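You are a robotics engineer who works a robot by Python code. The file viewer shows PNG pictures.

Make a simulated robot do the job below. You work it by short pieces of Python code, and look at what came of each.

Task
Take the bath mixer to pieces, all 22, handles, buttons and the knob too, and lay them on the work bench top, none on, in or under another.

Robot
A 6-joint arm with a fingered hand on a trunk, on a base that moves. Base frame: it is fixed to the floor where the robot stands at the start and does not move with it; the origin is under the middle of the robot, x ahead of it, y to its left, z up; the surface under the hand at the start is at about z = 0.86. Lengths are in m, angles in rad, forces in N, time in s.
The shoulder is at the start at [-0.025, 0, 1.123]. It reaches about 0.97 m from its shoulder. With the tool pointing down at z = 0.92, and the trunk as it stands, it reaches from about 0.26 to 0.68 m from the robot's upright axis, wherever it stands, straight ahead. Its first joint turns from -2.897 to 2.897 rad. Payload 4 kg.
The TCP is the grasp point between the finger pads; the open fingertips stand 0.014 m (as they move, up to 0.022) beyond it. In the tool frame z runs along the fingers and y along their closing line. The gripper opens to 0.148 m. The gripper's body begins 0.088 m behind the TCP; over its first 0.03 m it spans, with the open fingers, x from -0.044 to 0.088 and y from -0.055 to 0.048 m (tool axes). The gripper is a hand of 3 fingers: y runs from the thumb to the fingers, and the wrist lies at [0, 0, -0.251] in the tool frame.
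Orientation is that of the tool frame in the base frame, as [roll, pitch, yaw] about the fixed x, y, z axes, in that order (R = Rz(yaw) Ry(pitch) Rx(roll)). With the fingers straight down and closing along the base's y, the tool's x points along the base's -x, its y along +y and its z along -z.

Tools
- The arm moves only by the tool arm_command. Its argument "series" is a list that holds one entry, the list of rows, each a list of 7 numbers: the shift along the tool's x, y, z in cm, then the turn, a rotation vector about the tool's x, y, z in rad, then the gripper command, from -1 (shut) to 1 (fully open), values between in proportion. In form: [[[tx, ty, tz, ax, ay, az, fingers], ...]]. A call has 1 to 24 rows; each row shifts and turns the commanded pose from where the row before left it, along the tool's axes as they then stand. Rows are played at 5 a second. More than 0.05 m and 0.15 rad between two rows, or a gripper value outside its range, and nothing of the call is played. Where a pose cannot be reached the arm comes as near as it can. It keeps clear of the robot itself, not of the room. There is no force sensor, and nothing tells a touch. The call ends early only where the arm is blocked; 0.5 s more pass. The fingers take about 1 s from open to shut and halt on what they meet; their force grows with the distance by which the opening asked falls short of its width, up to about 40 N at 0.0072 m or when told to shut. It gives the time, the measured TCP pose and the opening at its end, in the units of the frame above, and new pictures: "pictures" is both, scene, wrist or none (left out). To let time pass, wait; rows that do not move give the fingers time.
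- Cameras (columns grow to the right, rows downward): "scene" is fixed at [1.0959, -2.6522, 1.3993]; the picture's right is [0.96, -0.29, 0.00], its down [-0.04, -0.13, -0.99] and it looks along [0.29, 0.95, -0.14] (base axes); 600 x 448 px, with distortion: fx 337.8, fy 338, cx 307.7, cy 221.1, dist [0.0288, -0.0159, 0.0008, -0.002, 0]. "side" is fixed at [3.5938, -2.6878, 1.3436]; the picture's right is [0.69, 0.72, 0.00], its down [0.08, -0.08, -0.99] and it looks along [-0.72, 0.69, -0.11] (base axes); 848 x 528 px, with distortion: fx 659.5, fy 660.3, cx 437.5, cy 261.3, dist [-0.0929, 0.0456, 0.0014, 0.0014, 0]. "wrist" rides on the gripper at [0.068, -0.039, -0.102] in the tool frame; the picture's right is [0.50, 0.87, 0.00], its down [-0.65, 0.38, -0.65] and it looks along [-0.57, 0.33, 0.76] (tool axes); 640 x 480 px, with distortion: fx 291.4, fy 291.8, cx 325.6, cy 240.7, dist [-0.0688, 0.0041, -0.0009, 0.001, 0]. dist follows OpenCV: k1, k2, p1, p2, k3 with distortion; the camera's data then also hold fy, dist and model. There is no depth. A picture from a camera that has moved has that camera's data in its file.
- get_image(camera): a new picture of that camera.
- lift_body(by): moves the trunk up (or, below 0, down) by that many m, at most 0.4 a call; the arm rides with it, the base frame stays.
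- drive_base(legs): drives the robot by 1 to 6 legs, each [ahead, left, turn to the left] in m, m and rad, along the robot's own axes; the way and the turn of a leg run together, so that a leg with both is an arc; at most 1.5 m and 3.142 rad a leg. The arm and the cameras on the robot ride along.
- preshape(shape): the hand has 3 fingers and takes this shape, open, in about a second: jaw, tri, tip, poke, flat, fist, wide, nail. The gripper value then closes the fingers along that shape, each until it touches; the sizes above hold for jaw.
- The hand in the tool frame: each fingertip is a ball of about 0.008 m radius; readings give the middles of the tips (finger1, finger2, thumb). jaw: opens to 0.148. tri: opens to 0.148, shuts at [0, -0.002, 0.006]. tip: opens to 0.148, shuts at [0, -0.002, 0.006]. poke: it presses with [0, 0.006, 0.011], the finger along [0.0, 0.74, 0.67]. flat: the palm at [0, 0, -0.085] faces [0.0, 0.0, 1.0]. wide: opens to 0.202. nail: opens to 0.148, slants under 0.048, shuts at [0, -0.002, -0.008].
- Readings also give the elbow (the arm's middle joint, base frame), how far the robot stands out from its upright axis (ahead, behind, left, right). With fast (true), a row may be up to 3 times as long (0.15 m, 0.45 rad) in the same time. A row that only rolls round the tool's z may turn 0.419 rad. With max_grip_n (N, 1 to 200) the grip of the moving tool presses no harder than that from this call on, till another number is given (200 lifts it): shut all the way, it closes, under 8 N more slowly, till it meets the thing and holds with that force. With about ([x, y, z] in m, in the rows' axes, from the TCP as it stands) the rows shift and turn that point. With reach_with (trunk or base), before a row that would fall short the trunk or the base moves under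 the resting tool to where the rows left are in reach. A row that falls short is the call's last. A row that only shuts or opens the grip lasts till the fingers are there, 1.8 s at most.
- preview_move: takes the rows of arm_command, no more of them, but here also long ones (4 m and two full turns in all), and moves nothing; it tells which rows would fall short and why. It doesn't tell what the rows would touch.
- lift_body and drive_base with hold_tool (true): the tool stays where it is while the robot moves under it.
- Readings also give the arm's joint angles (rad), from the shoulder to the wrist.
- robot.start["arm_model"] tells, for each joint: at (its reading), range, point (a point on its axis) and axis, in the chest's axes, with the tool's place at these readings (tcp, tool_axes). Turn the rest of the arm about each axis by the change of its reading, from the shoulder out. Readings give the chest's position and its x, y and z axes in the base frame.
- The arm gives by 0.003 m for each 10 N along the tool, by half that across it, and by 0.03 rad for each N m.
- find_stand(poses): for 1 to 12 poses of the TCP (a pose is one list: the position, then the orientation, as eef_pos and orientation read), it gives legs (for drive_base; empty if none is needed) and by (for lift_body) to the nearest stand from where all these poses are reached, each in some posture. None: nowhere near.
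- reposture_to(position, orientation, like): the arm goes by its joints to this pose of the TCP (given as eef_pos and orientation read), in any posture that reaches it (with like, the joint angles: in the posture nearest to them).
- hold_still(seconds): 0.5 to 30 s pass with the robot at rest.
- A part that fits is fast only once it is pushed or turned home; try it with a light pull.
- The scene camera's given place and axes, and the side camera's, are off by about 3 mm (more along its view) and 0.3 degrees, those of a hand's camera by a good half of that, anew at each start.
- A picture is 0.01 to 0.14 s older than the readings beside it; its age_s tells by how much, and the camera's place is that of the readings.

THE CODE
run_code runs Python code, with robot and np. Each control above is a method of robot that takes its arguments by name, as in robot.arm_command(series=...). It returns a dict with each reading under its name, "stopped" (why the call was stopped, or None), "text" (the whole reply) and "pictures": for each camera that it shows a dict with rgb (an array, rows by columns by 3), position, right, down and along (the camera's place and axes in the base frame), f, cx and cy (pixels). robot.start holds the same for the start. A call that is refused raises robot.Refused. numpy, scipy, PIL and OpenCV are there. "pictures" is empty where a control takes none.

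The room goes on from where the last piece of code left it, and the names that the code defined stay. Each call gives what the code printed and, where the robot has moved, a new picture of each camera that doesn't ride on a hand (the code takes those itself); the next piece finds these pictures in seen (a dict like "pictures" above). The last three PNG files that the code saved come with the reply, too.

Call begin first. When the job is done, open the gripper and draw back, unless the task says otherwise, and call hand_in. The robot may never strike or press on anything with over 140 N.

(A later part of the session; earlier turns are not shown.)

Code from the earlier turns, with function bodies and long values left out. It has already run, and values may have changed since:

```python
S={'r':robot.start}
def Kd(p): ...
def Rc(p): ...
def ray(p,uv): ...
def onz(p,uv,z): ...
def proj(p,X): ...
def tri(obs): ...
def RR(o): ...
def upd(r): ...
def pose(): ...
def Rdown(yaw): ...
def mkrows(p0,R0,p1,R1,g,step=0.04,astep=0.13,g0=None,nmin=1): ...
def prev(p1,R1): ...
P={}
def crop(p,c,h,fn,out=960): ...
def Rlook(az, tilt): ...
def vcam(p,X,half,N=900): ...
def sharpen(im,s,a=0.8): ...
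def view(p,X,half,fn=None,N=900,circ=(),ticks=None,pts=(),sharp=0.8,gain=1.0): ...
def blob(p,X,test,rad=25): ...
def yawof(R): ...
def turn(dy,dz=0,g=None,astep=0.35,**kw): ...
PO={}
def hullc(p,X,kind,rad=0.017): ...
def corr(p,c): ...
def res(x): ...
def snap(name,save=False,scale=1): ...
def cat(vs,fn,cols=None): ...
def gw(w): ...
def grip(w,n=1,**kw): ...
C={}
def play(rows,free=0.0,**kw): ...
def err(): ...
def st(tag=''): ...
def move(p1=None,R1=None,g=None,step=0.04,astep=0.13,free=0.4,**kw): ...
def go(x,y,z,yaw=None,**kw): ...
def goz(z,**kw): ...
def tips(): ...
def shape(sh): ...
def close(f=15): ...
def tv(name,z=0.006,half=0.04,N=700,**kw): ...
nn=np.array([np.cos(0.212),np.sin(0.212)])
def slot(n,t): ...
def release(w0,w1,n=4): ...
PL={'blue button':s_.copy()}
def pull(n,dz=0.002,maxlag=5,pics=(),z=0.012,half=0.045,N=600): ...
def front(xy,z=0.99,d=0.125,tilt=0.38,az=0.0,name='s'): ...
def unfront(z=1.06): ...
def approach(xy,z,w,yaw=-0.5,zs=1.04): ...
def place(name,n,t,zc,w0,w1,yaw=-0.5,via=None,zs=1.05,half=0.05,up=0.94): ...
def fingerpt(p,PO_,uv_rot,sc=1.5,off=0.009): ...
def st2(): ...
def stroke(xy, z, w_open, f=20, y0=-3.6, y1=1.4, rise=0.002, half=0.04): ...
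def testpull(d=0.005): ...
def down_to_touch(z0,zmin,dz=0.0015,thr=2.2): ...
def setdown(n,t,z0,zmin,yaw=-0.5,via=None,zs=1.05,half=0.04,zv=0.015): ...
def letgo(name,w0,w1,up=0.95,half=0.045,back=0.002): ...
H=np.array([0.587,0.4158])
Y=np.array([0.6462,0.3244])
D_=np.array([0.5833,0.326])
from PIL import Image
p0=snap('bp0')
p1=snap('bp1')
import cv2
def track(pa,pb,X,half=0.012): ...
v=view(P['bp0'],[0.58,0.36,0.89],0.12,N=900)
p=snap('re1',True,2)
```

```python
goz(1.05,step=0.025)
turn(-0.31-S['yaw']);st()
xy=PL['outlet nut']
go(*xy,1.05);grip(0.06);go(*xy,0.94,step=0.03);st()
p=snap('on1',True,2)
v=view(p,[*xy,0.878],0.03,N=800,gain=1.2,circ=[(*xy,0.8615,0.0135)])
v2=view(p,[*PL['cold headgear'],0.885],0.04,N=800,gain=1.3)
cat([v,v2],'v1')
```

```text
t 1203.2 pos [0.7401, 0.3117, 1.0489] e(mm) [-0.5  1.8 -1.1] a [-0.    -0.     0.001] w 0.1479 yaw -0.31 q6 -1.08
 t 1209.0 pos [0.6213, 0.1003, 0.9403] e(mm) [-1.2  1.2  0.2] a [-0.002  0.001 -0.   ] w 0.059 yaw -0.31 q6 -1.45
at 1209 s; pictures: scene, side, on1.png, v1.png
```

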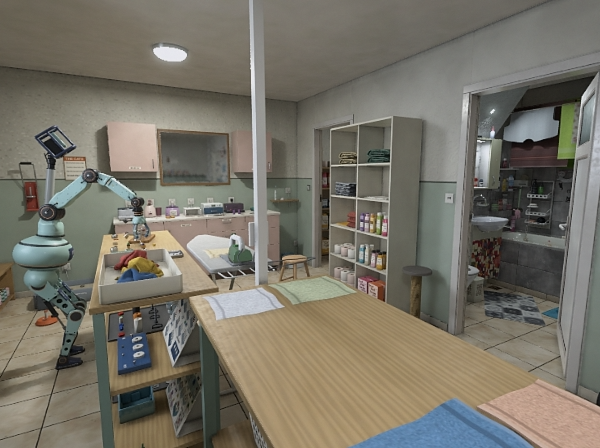

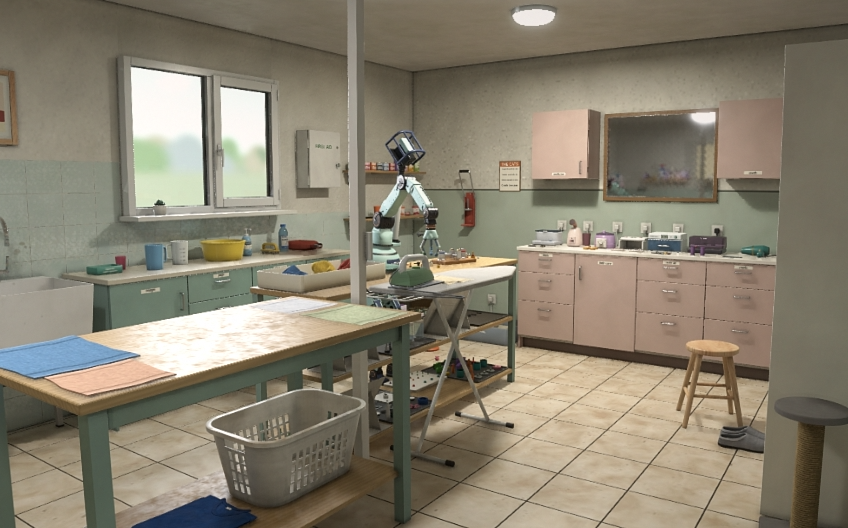

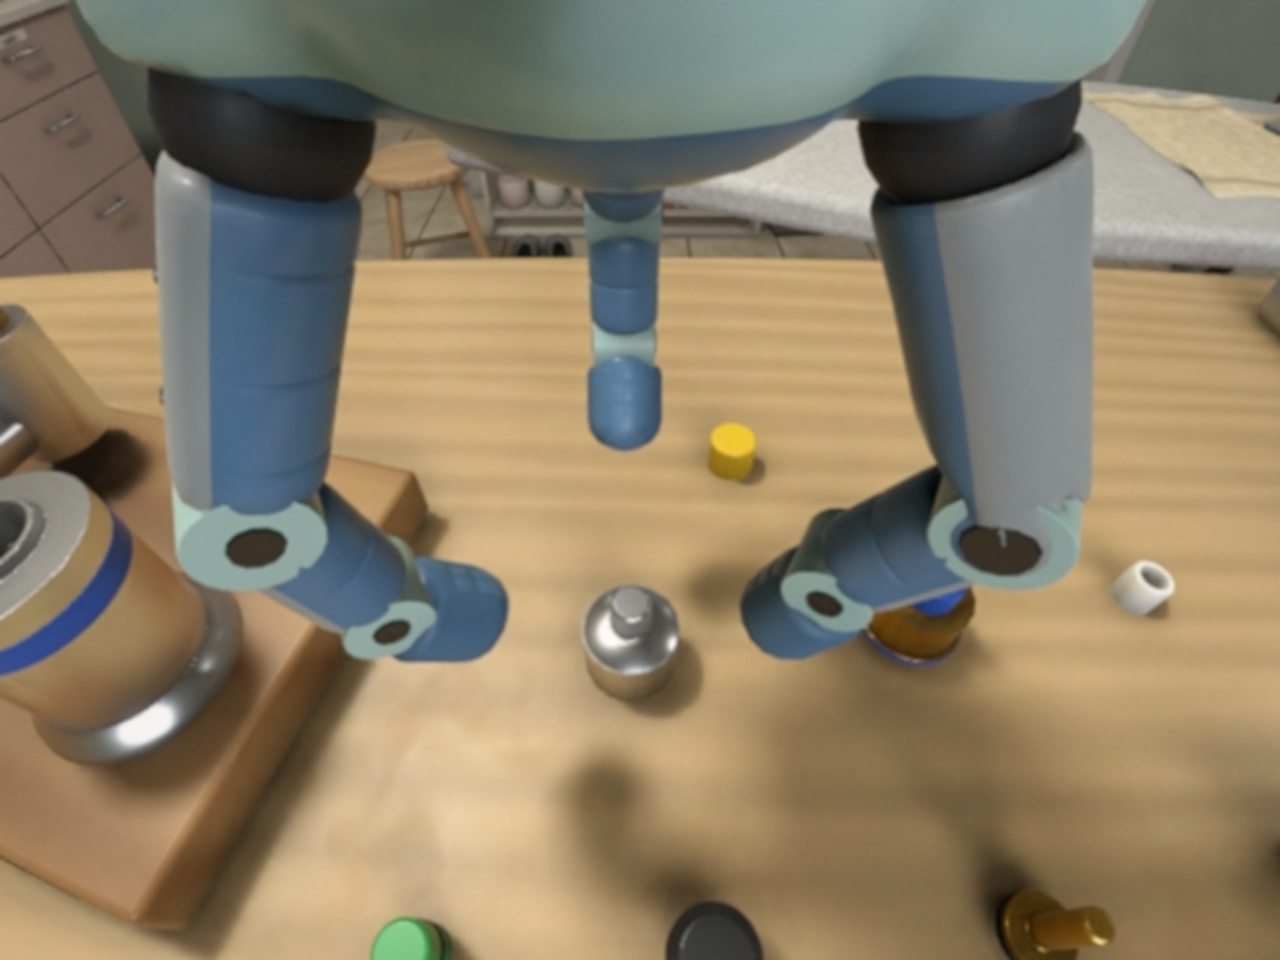

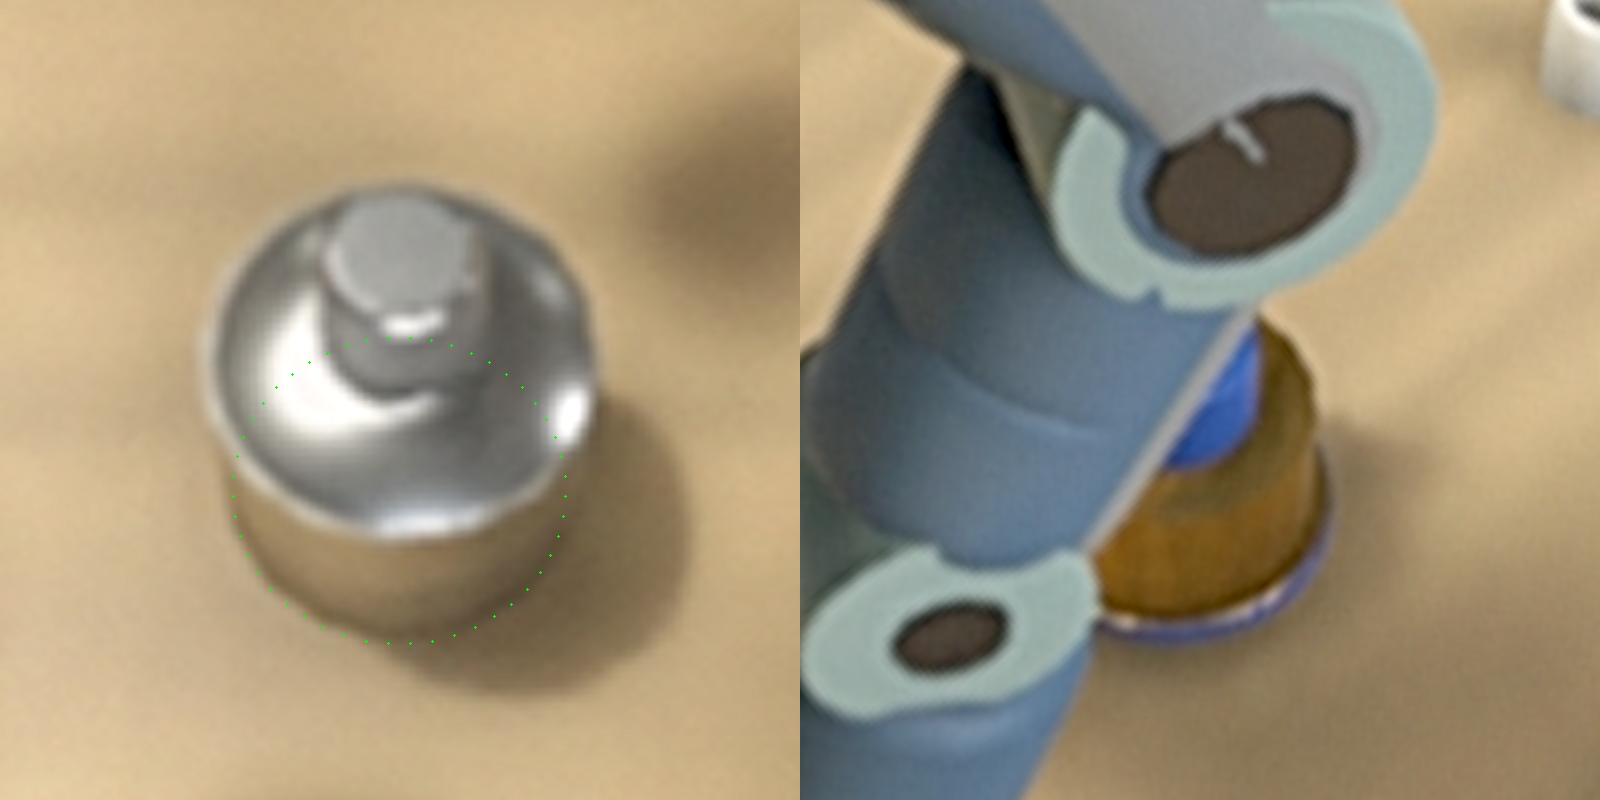

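```python
def peek(name,xy,z,w,f=10,wg=0.02,zl=0.93):
    grip(w)
    go(*xy,z+0.025,step=0.015);go(*xy,z+0.008,step=0.01);go(*xy,z,step=0.005,free=0);st()
    close(6)
    if f>6: close(f)
    v1=tv('g',0.004,0.04,N=600)
    goz(z+0.008,step=0.004);goz(zl,step=0.01);st()
    v2=tv('g',0.004,0.04,N=600)
    v3=view(P['g'],[*xy,0.8615],0.04,N=600)
    cat([v1,v2,v3],'v1')
def putback(name,xy,z,w):
    S['slot']=np.array(xy)
    go(*xy,z+0.02,step=0.015);S['va']=tv('g',0.004,0.04,N=600)
    down_to_touch(z+0.006,z-0.007)
    S['vb']=tv('g',0.004,0.04,N=600)
    letgo(name,S['r']['gripper_width']+0.001,w,back=0.0035)
xy=PL['outlet nut']+[0.0005,0]
peek('outlet nut',xy,0.881,0.048,12)
```

```text
t 1212.5 pos [0.6242, 0.0982, 0.881] e(mm) [ 0.4 -0.1  0. ] a [ 0.006 -0.003 -0.002] w 0.0478 yaw -0.31 q6 -1.47
closed t 1213.9 pos [0.6241, 0.0982, 0.8813] e(mm) [ 0.3 -0.1  0.3] a [ 0.006 -0.003 -0.   ] w 0.0263 yaw -0.31 q6 -1.47
  tips [[17.9, 10.7, 5.5], [-17.9, 10.6, 6.4], [0.4, -19.9, 6.3]]
closed t 1214.6 pos [0.6242, 0.0982, 0.8811] e(mm) [ 0.4 -0.1  0.1] a [ 0.004 -0.001 -0.001] w 0.0252 yaw -0.31 q6 -1.47
  tips [[17.8, 11.1, 4.3], [-18.3, 10.8, 5.6], [-0.1, -18.7, 5.6]]
 t 1216.9 pos [0.6237, 0.0977, 0.9301] e(mm) [-0.1 -0.6  0.1] a [ 0.004 -0.001 -0.001] w 0.0255 yaw -0.31 q6 -1.46
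at 1217 s; pictures: scene, side, v1.png
```

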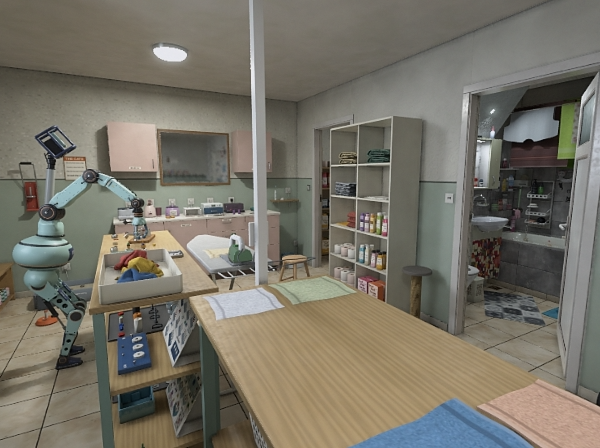

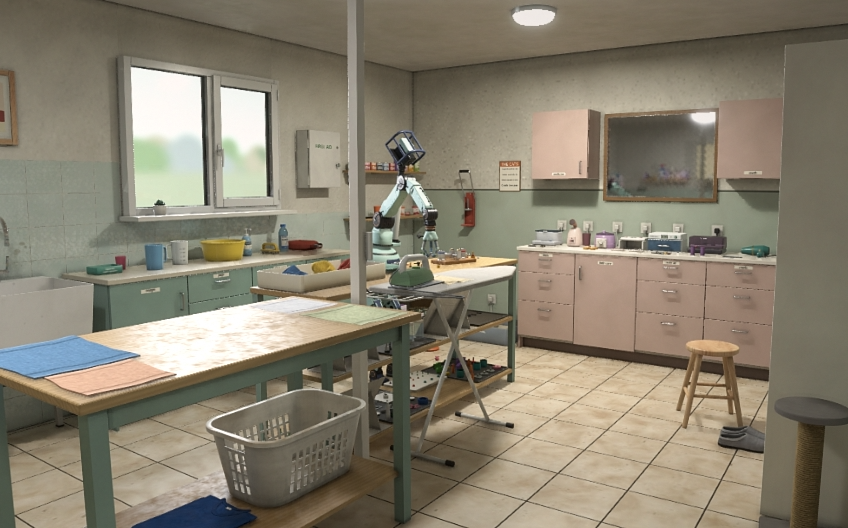

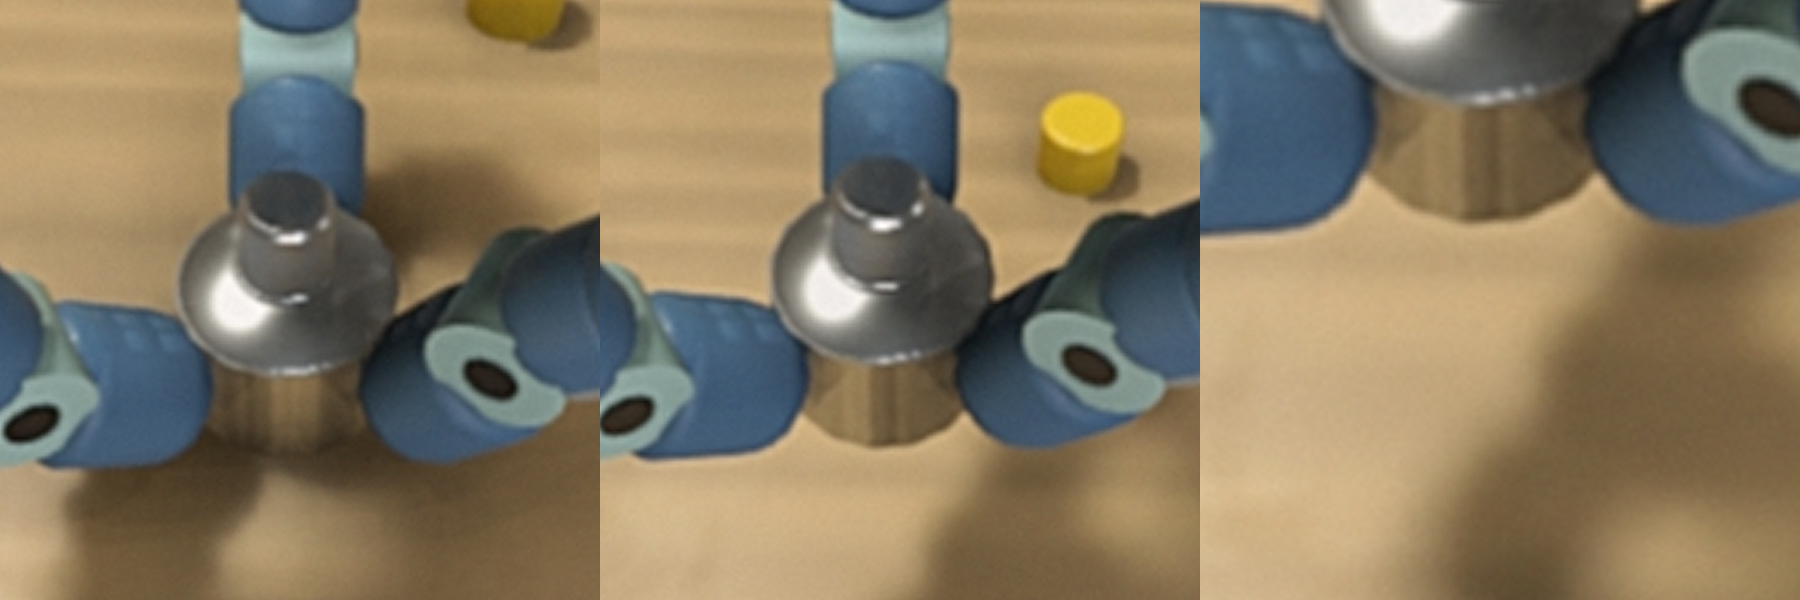

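```python
putback('outlet nut',xy,0.881,0.048)
goz(1.0,step=0.025);grip(0.148)
xy=PL['knob']
go(*(xy-nn*0.04),1.0)
move([*(xy-nn*0.05),0.985],Rlook(0.213,0.3))
move([*(xy-nn*0.06),0.965],Rlook(0.213,0.55));st()
p=snap('kn1',True,2)
cat([view(p,[*xy,0.874],0.022,N=600,gain=1.8,ticks=(*xy,0.8615,0.8915,0.014)),view(p,[*PL['check valve'],0.872],0.022,N=600,gain=1.3),view(p,[*PL['cold headgear'],0.885],0.04,N=600,gain=1.3)],'v1')
```

```text
touch ['0.8859/0.2', '0.8850/0.8', '0.8835/0.8', '0.8827/1.5', '0.8811/1.4', '0.8803/2.1', '0.8800/3.3'] w 0.0266
released t 1225.3 pos [0.6235, 0.0983, 0.8808] e(mm) [-0.2 -0.7  0.6] a [ 0.001 -0.002 -0.   ] w 0.0487 yaw -0.31 q6 -1.47
big err [ 0.0007 -0.0008  0.0034] [ 0.0176  0.03   -0.0002]
 t 1232.1 pos [0.4913, 0.0485, 0.9684] e(mm) [ 0.4 -0.5  2. ] a [-0.005  0.02   0.   ] w 0.1481 yaw -0.38 q6 -3.00
at 1232 s; pictures: scene, side, v0.png, kn1.png, v1.png
```

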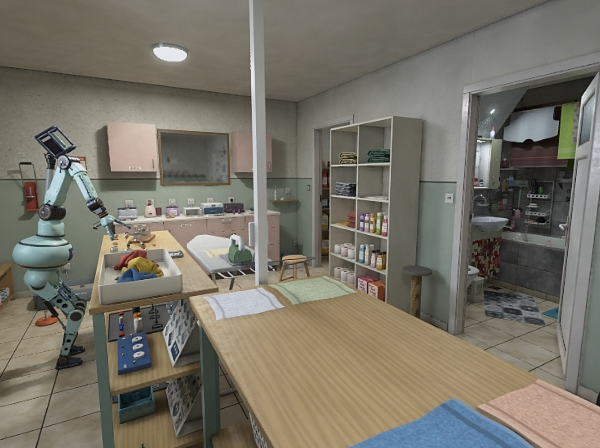

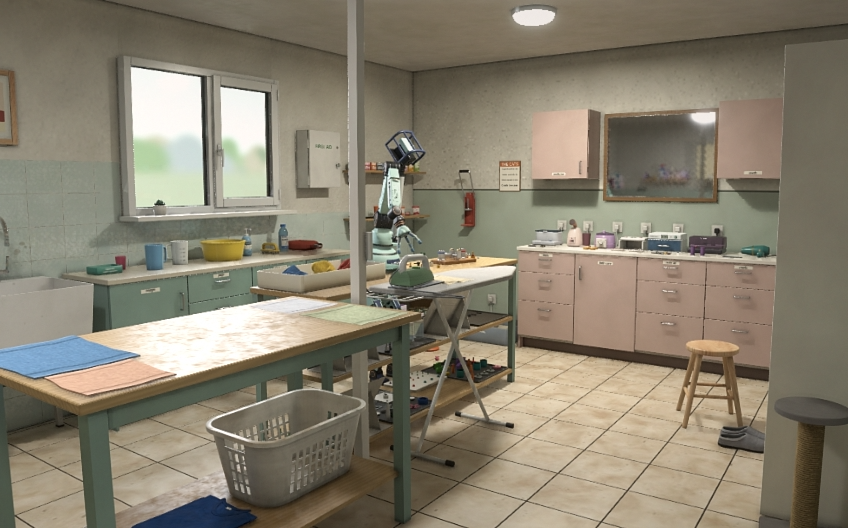

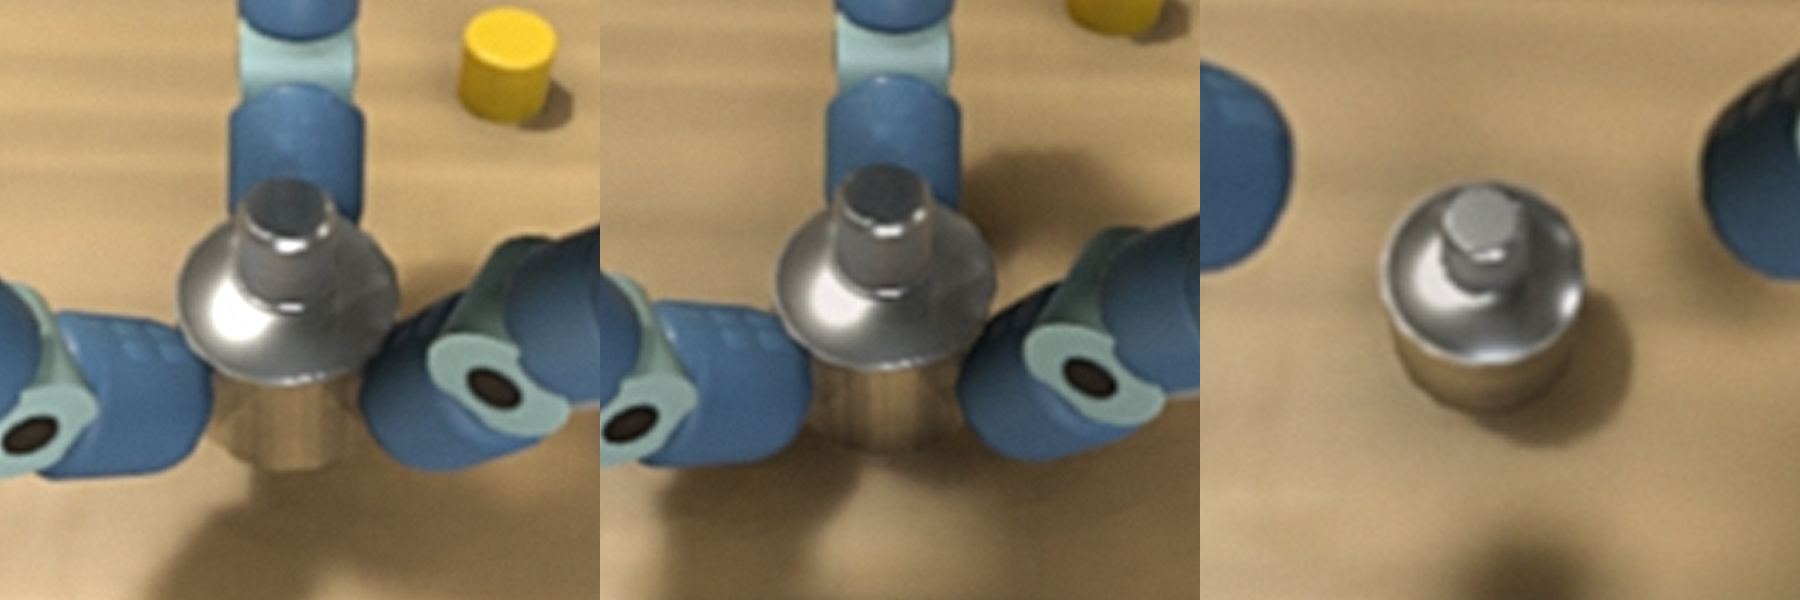

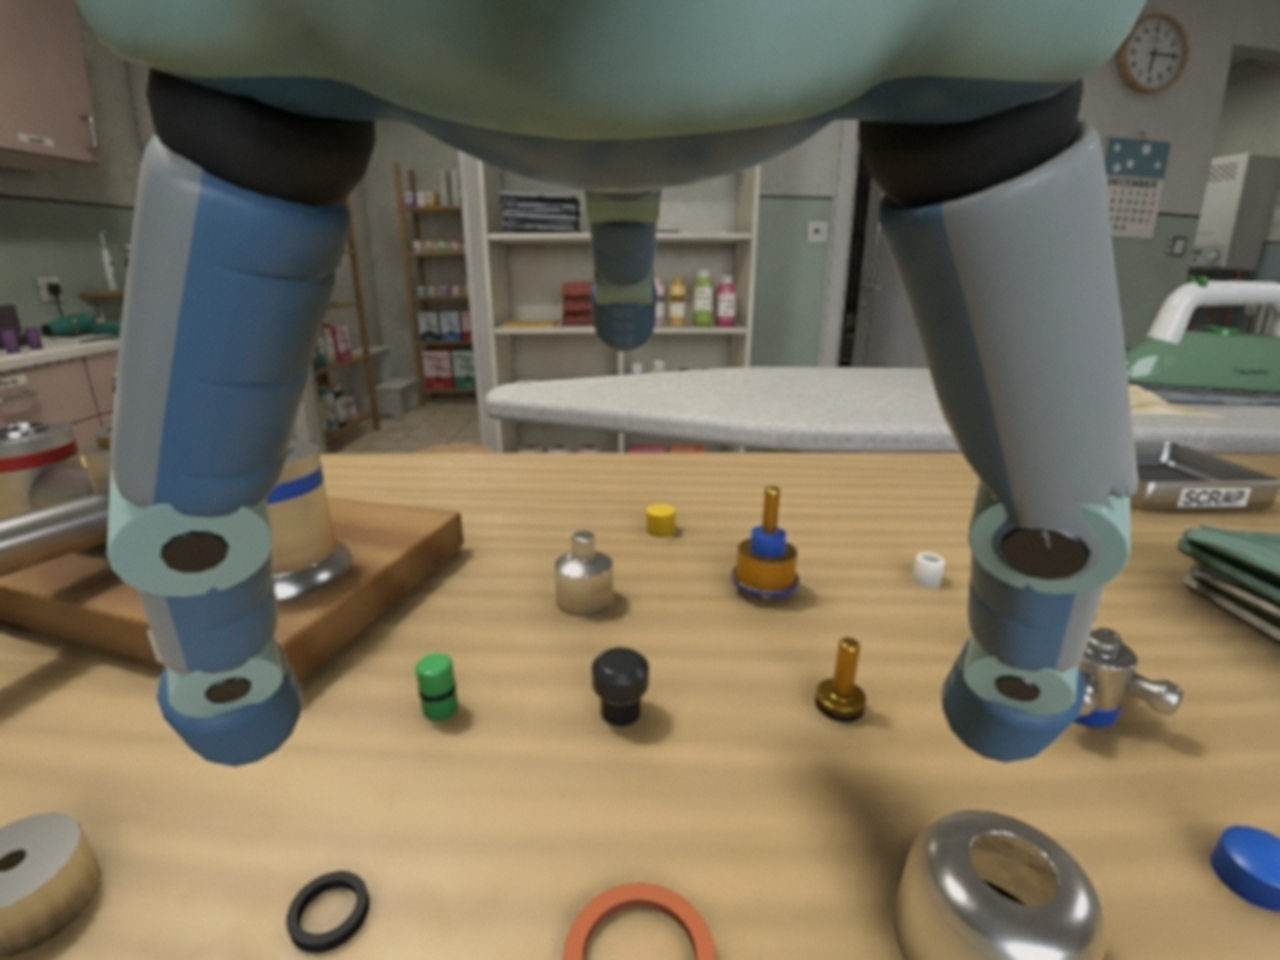

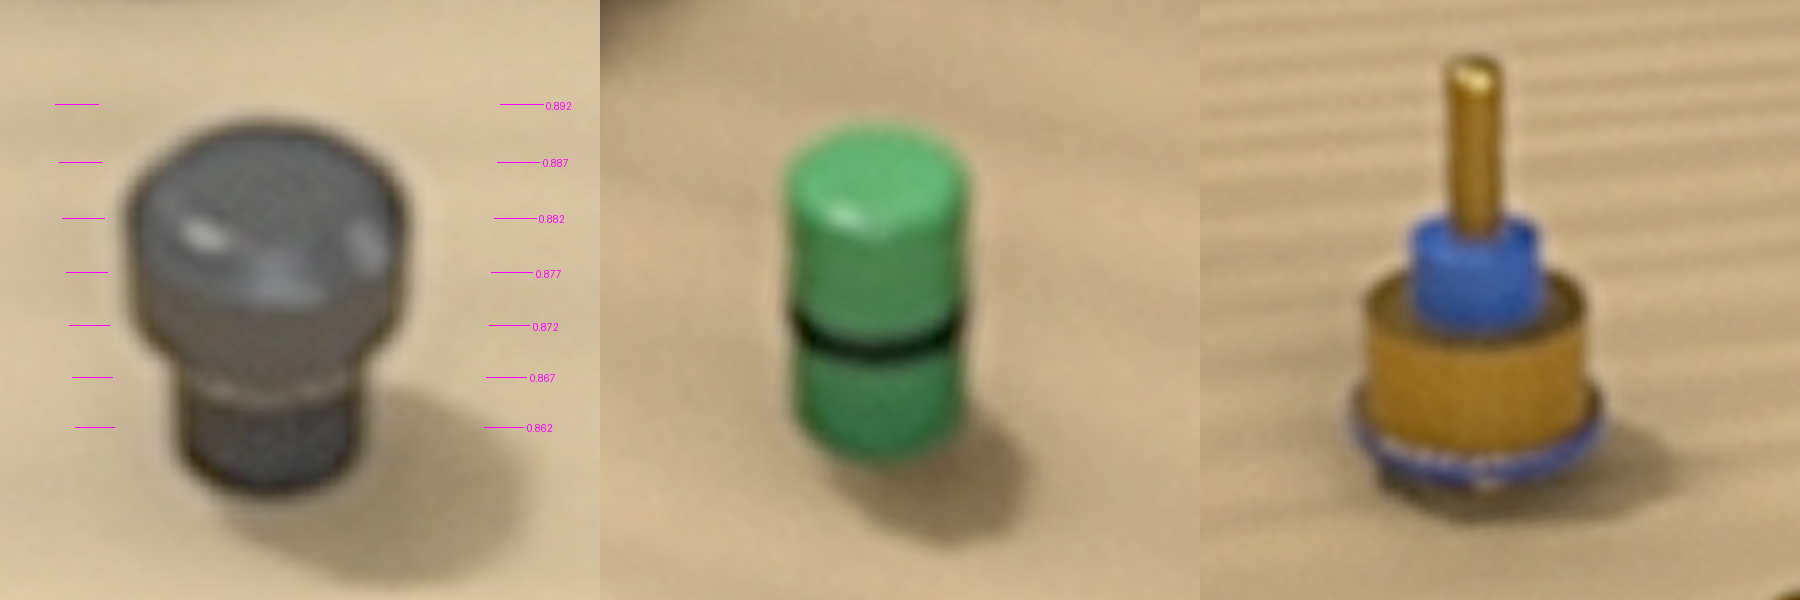

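```python
print(S['r']['text'])
C['p'],C['R']=pose()
move([*(xy-nn*0.05),0.99],Rlook(0.213,0.3),free=1.0);st()
move([*(xy-nn*0.03),1.02],Rdown(-0.31),free=1.0);st()
print(S['r']['text'])
xy=PL['cold handle']
go(*xy,1.0,-0.31);go(*xy,0.955,step=0.02);st()
p=snap('ch1',True,2)
cat([view(p,[*xy,0.88],0.04,N=900,gain=1.2),view(P['kn1'],[*xy,0.88],0.04,N=900,gain=1.2)],'v1')
```

```text
time: 1232.1
eef_pos: [0.4913, 0.0485, 0.9684]
orientation: [2.866, 0.441, 2.769]
gripper_width: 0.1481
shape: tip
fingertips: [[0.071, 0.0412, 0.006], [-0.0708, 0.0405, 0.0066], [-0.0004, -0.0828, 0.0068]]
joint angles: [0.714, 0.197, 0.0, 2.335, 1.372, 0.417, -3.005]
elbow: [0.2054, 0.1414, 1.467]
out of reach, approached as far as the arm can: row 2 (row 2: joint 6 at its end (1 is at the shoulder); short by 0.003 m and 0.035 rad)
joints allow a turn about the tool's z of: [5.934, 0.0]
trunk travel left (down, up): [-0.273, 0.044]
robot x, y, heading: [0.0866, 0.1903, 0.213]
stands out: [0.452, 0.279, 0.331, 0.305]
chest position: [0.0331, 0.1771, 1.1268]
chest axes: [[0.9683, 0.2106, -0.1343], [-0.2125, 0.9772, 0.0001], [0.1312, 0.0284, 0.9909]]
 t 1233.0 pos [0.5008, 0.0516, 0.9905] e(mm) [0. 0. 0.] a [-0.  0. -0.] w 0.1481 yaw -0.33 q6 -2.11
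 t 1234.1 pos [0.5205, 0.0566, 1.0203] e(mm) [0. 0. 0.] a [ 0. -0. -0.] w 0.1481 yaw -0.32 q6 -1.59
time: 1234.1
eef_pos: [0.5205, 0.0566, 1.0203]
orientation: [-3.139, -0.005, 2.825]
gripper_width: 0.1481
shape: tip
fingertips: [[0.071, 0.0412, 0.006], [-0.0708, 0.0405, 0.0066], [-0.0004, -0.0828, 0.0068]]
joint angles: [0.506, 0.283, 0.0, 1.833, 0.08, 0.913, -1.593]
elbow: [0.2414, 0.1517, 1.4525]
joints allow a turn about the tool's z of: [4.538, -1.396]
trunk travel left (down, up): [-0.273, 0.044]
robot x, y, heading: [0.0865, 0.1903, 0.213]
stands out: [0.488, 0.279, 0.332, 0.304]
chest position: [0.0328, 0.1772, 1.1267]
chest axes: [[0.9683, 0.2106, -0.1341], [-0.2125, 0.9772, 0.0], [0.131, 0.0285, 0.991]]
 t 1236.7 pos [0.5974, -0.1177, 0.9552] e(mm) [-0.3 -0.5  0.1] a [-0.003 -0.002  0.003] w 0.1481 yaw -0.31 q6 -1.84
at 1237 s; pictures: scene, side, ch1.png, v1.png
```

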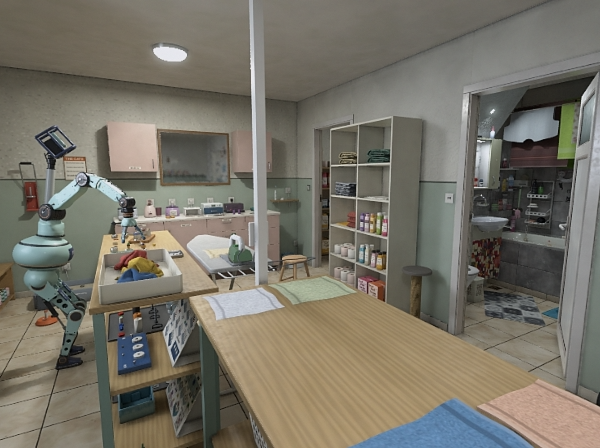

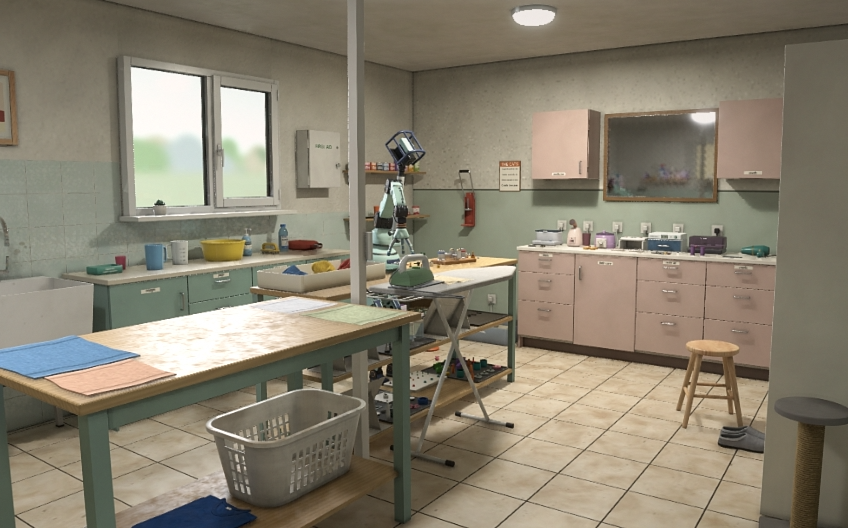

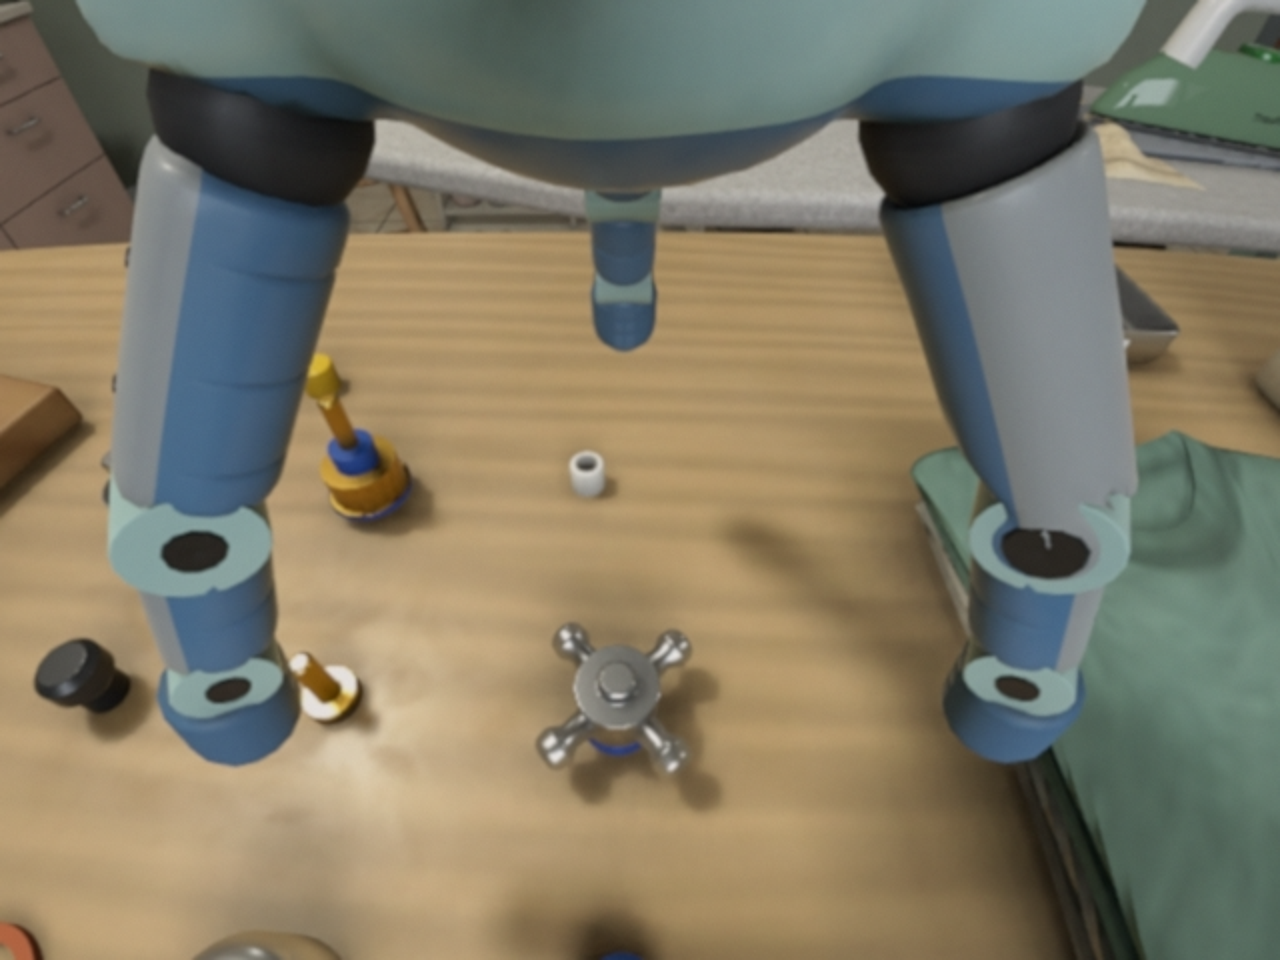

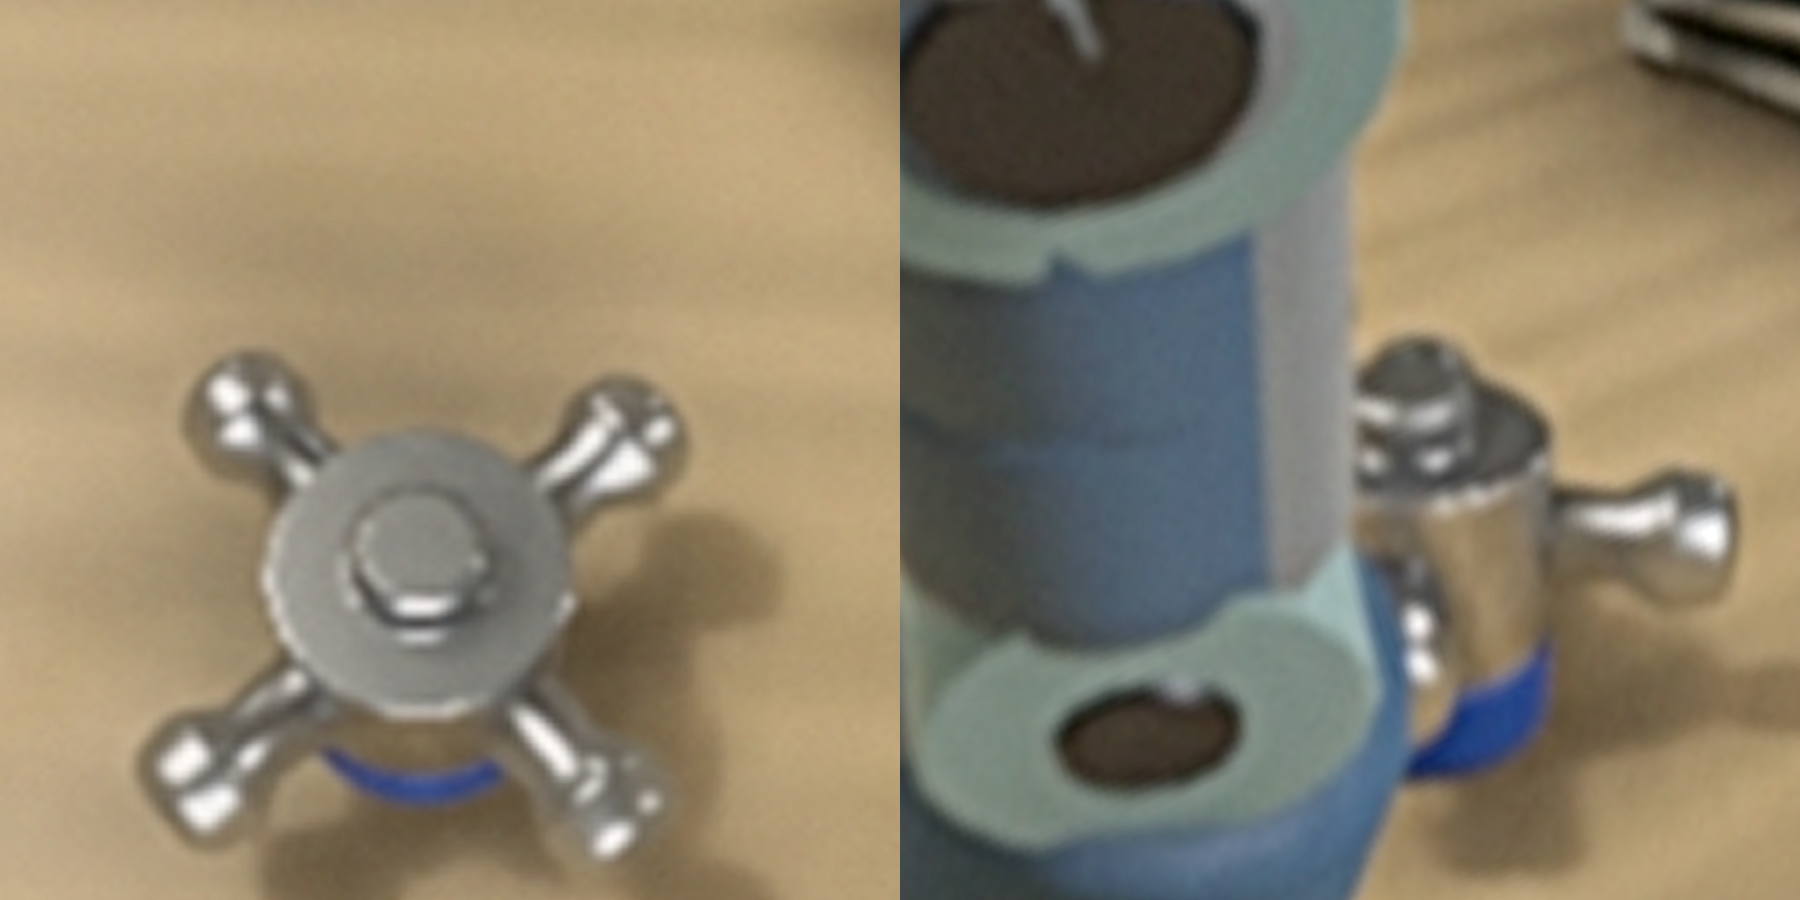

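```python
goz(1.05,step=0.03)
go(*slot(0.44,-0.15),1.05)
# camera on the bench side of the hand would see only the bench; put the camera toward the robot side and look along the edge
go(*slot(0.42,-0.15),1.05,0.213+np.radians(60)-0.15);st()
p=snap('fl1',True,2);print(p['position'])
go(*slot(0.44,0.5),1.05,-0.31)
go(*slot(0.42,0.5),1.05,0.213-np.radians(120)-0.2);st()
p=snap('fl2',True,2);print(p['position'])
```

```text
big err [0.0007 0.0085 0.0007] [-0.0007  0.0151  0.3026]
 t 1241.7 pos [0.4429, -0.0498, 1.0507] e(mm) [0.4 5.1 0.4] a [-0.008  0.004 -0.182] w 0.1481 yaw 0.99 q6 -3.01
[ 0.4247 -0.1242  1.1542]
big err [ 0.1102  0.013  -0.0036] [0.0064 0.0026 0.1716]
big err [ 0.0656  0.0167 -0.    ] [-0.0036  0.0008  0.1042]
 t 1249.5 pos [0.371, 0.5939, 1.05] e(mm) [39.4 10.  -0. ] a [-0.001 -0.002 -0.063] w 0.1481 yaw -2.12 q6 1.63
[0.3763 0.6729 1.152 ]
at 1249 s; pictures: scene, side, fl1.png, fl2.png
```

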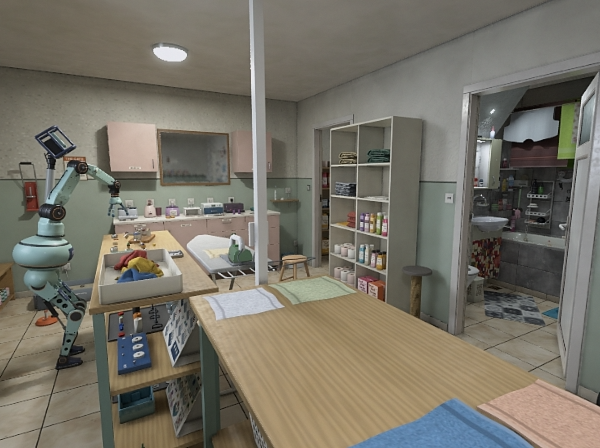

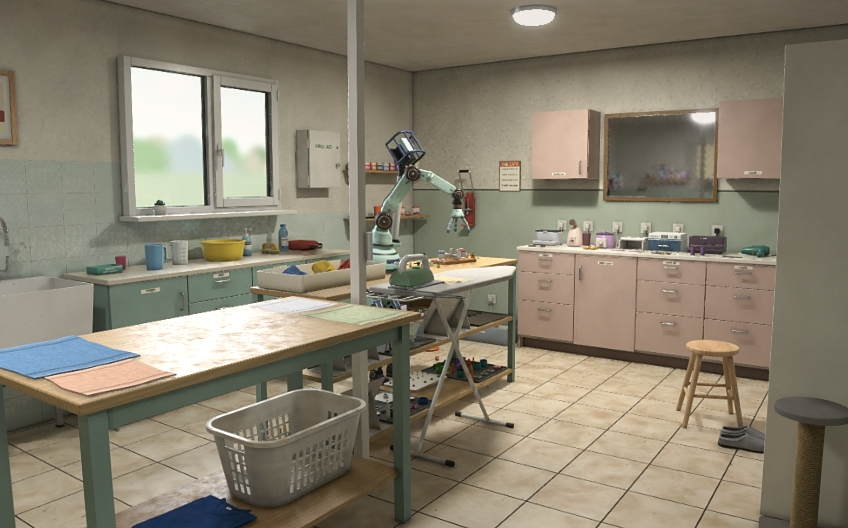

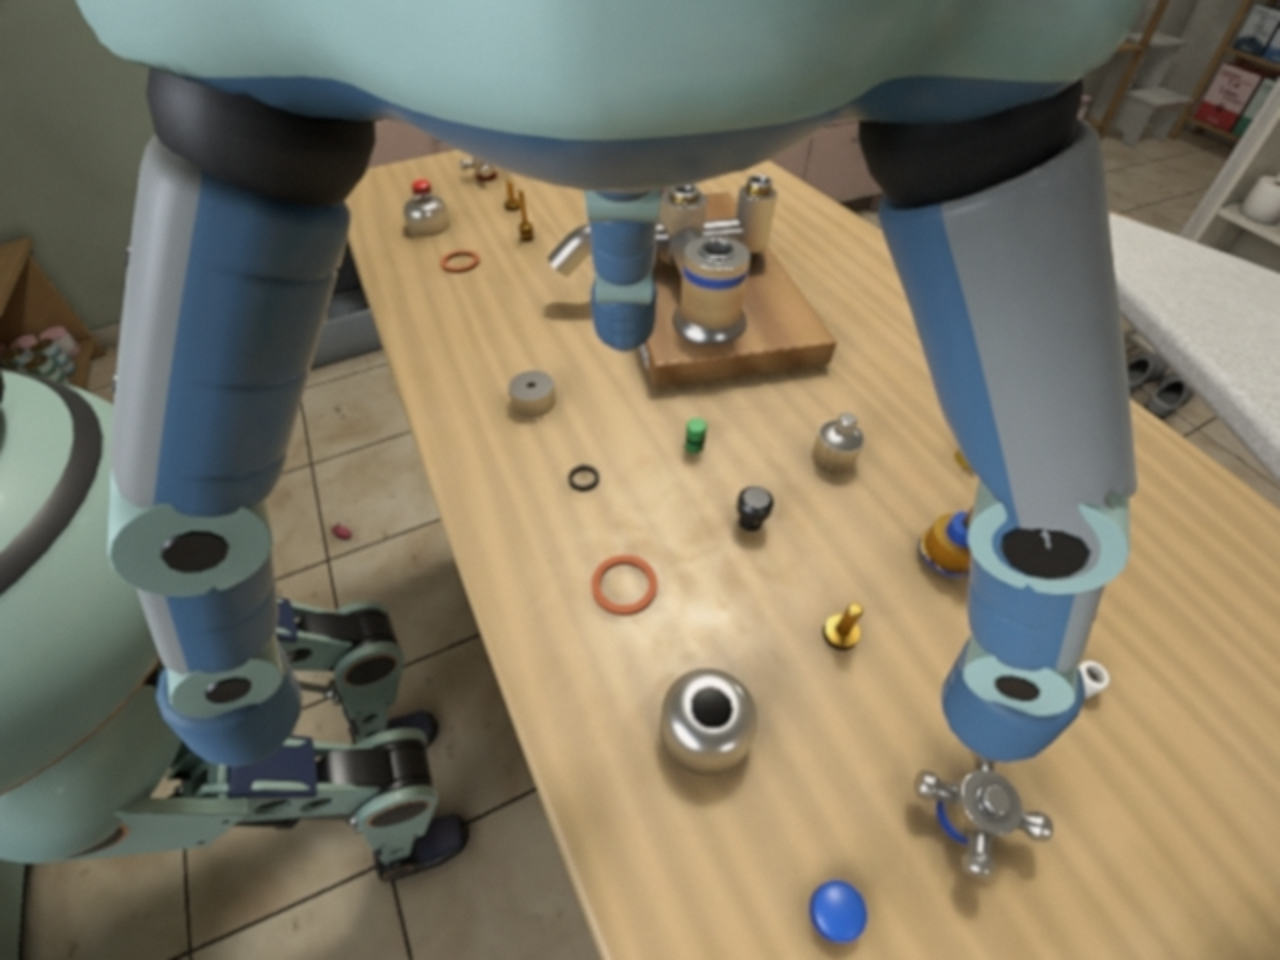

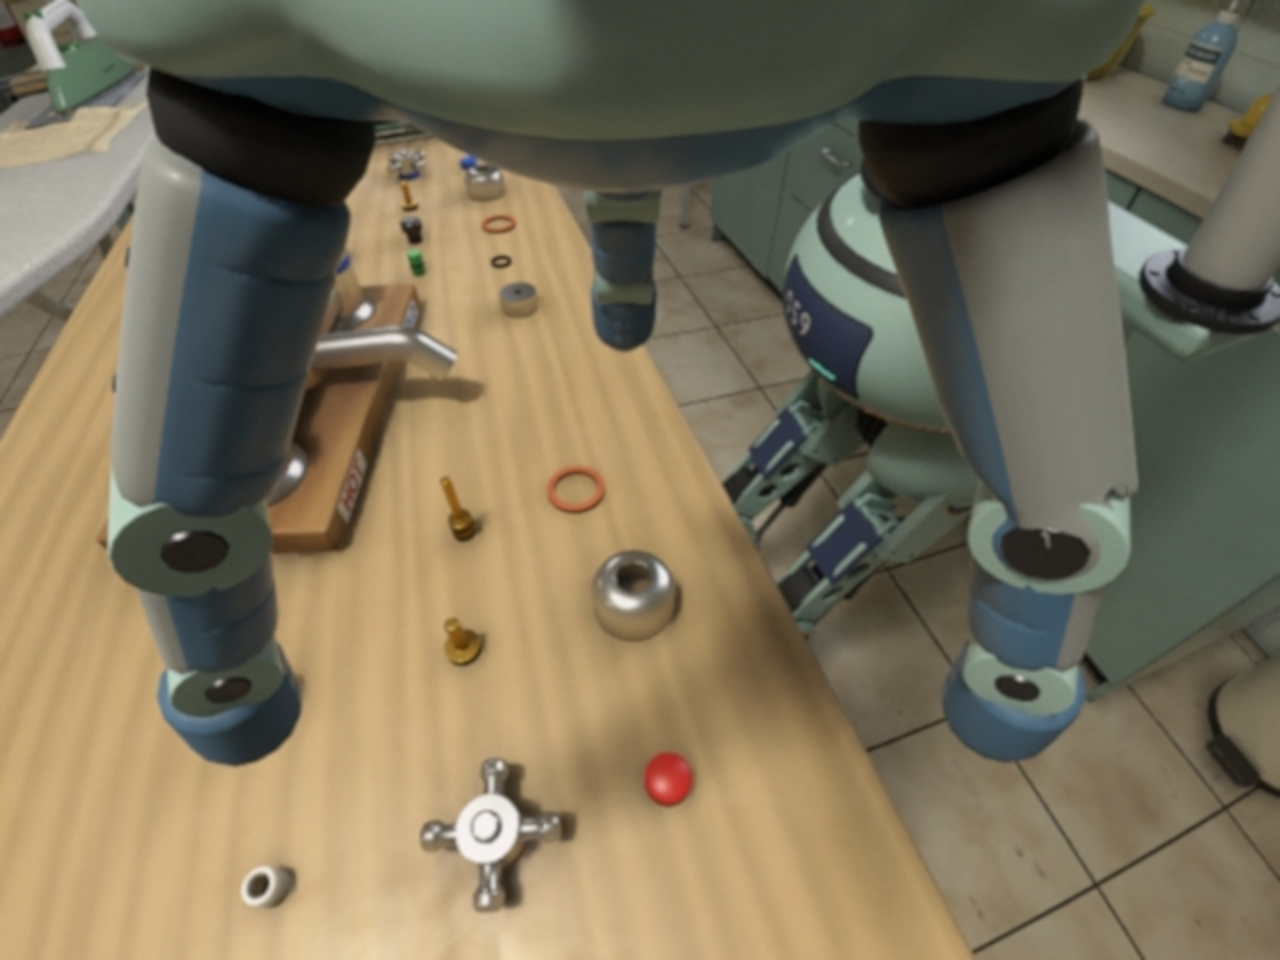

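```python
C['p'],C['R']=pose();S['yaw']=yawof(C['R']);st()
def un(u,v): return [639-u/2,479-v/2]
try:
    print(tri([P['sp1'],P['fl1']],[un(345,591),un(341,532)]))
except Exception as e:
    print(e)
print(onz(P['fl1'],un(341,532),0.0),onz(P['sp1'],un(345,591),0.0))
a=robot.start['pictures']['scene']['rgb'];b=seen['scene']['rgb']
cr=lambda im:np.array(Image.fromarray(im[270:420,0:130]).resize((780,900),Image.BICUBIC))
Image.fromarray(np.hstack([cr(a),cr(b)])).save('v1.png')
cat([view(P['fl1'],onz(P['fl1'],un(341,532),0.0),0.15,N=700),view(P['sp1'],onz(P['sp1'],un(320,610),0.0),0.2,N=700)],'v2')
```

```text
t 1249.5 pos [0.371, 0.5939, 1.05] e(mm) [0. 0. 0.] a [0. 0. 0.] w 0.1481 yaw -2.19 q6 1.63
tri() takes 1 positional argument but 2 were given
[-0.071   0.8169  0.    ] [-0.2881  1.1717  0.    ]
at 1249 s; pictures: v1.png, v2.png
```

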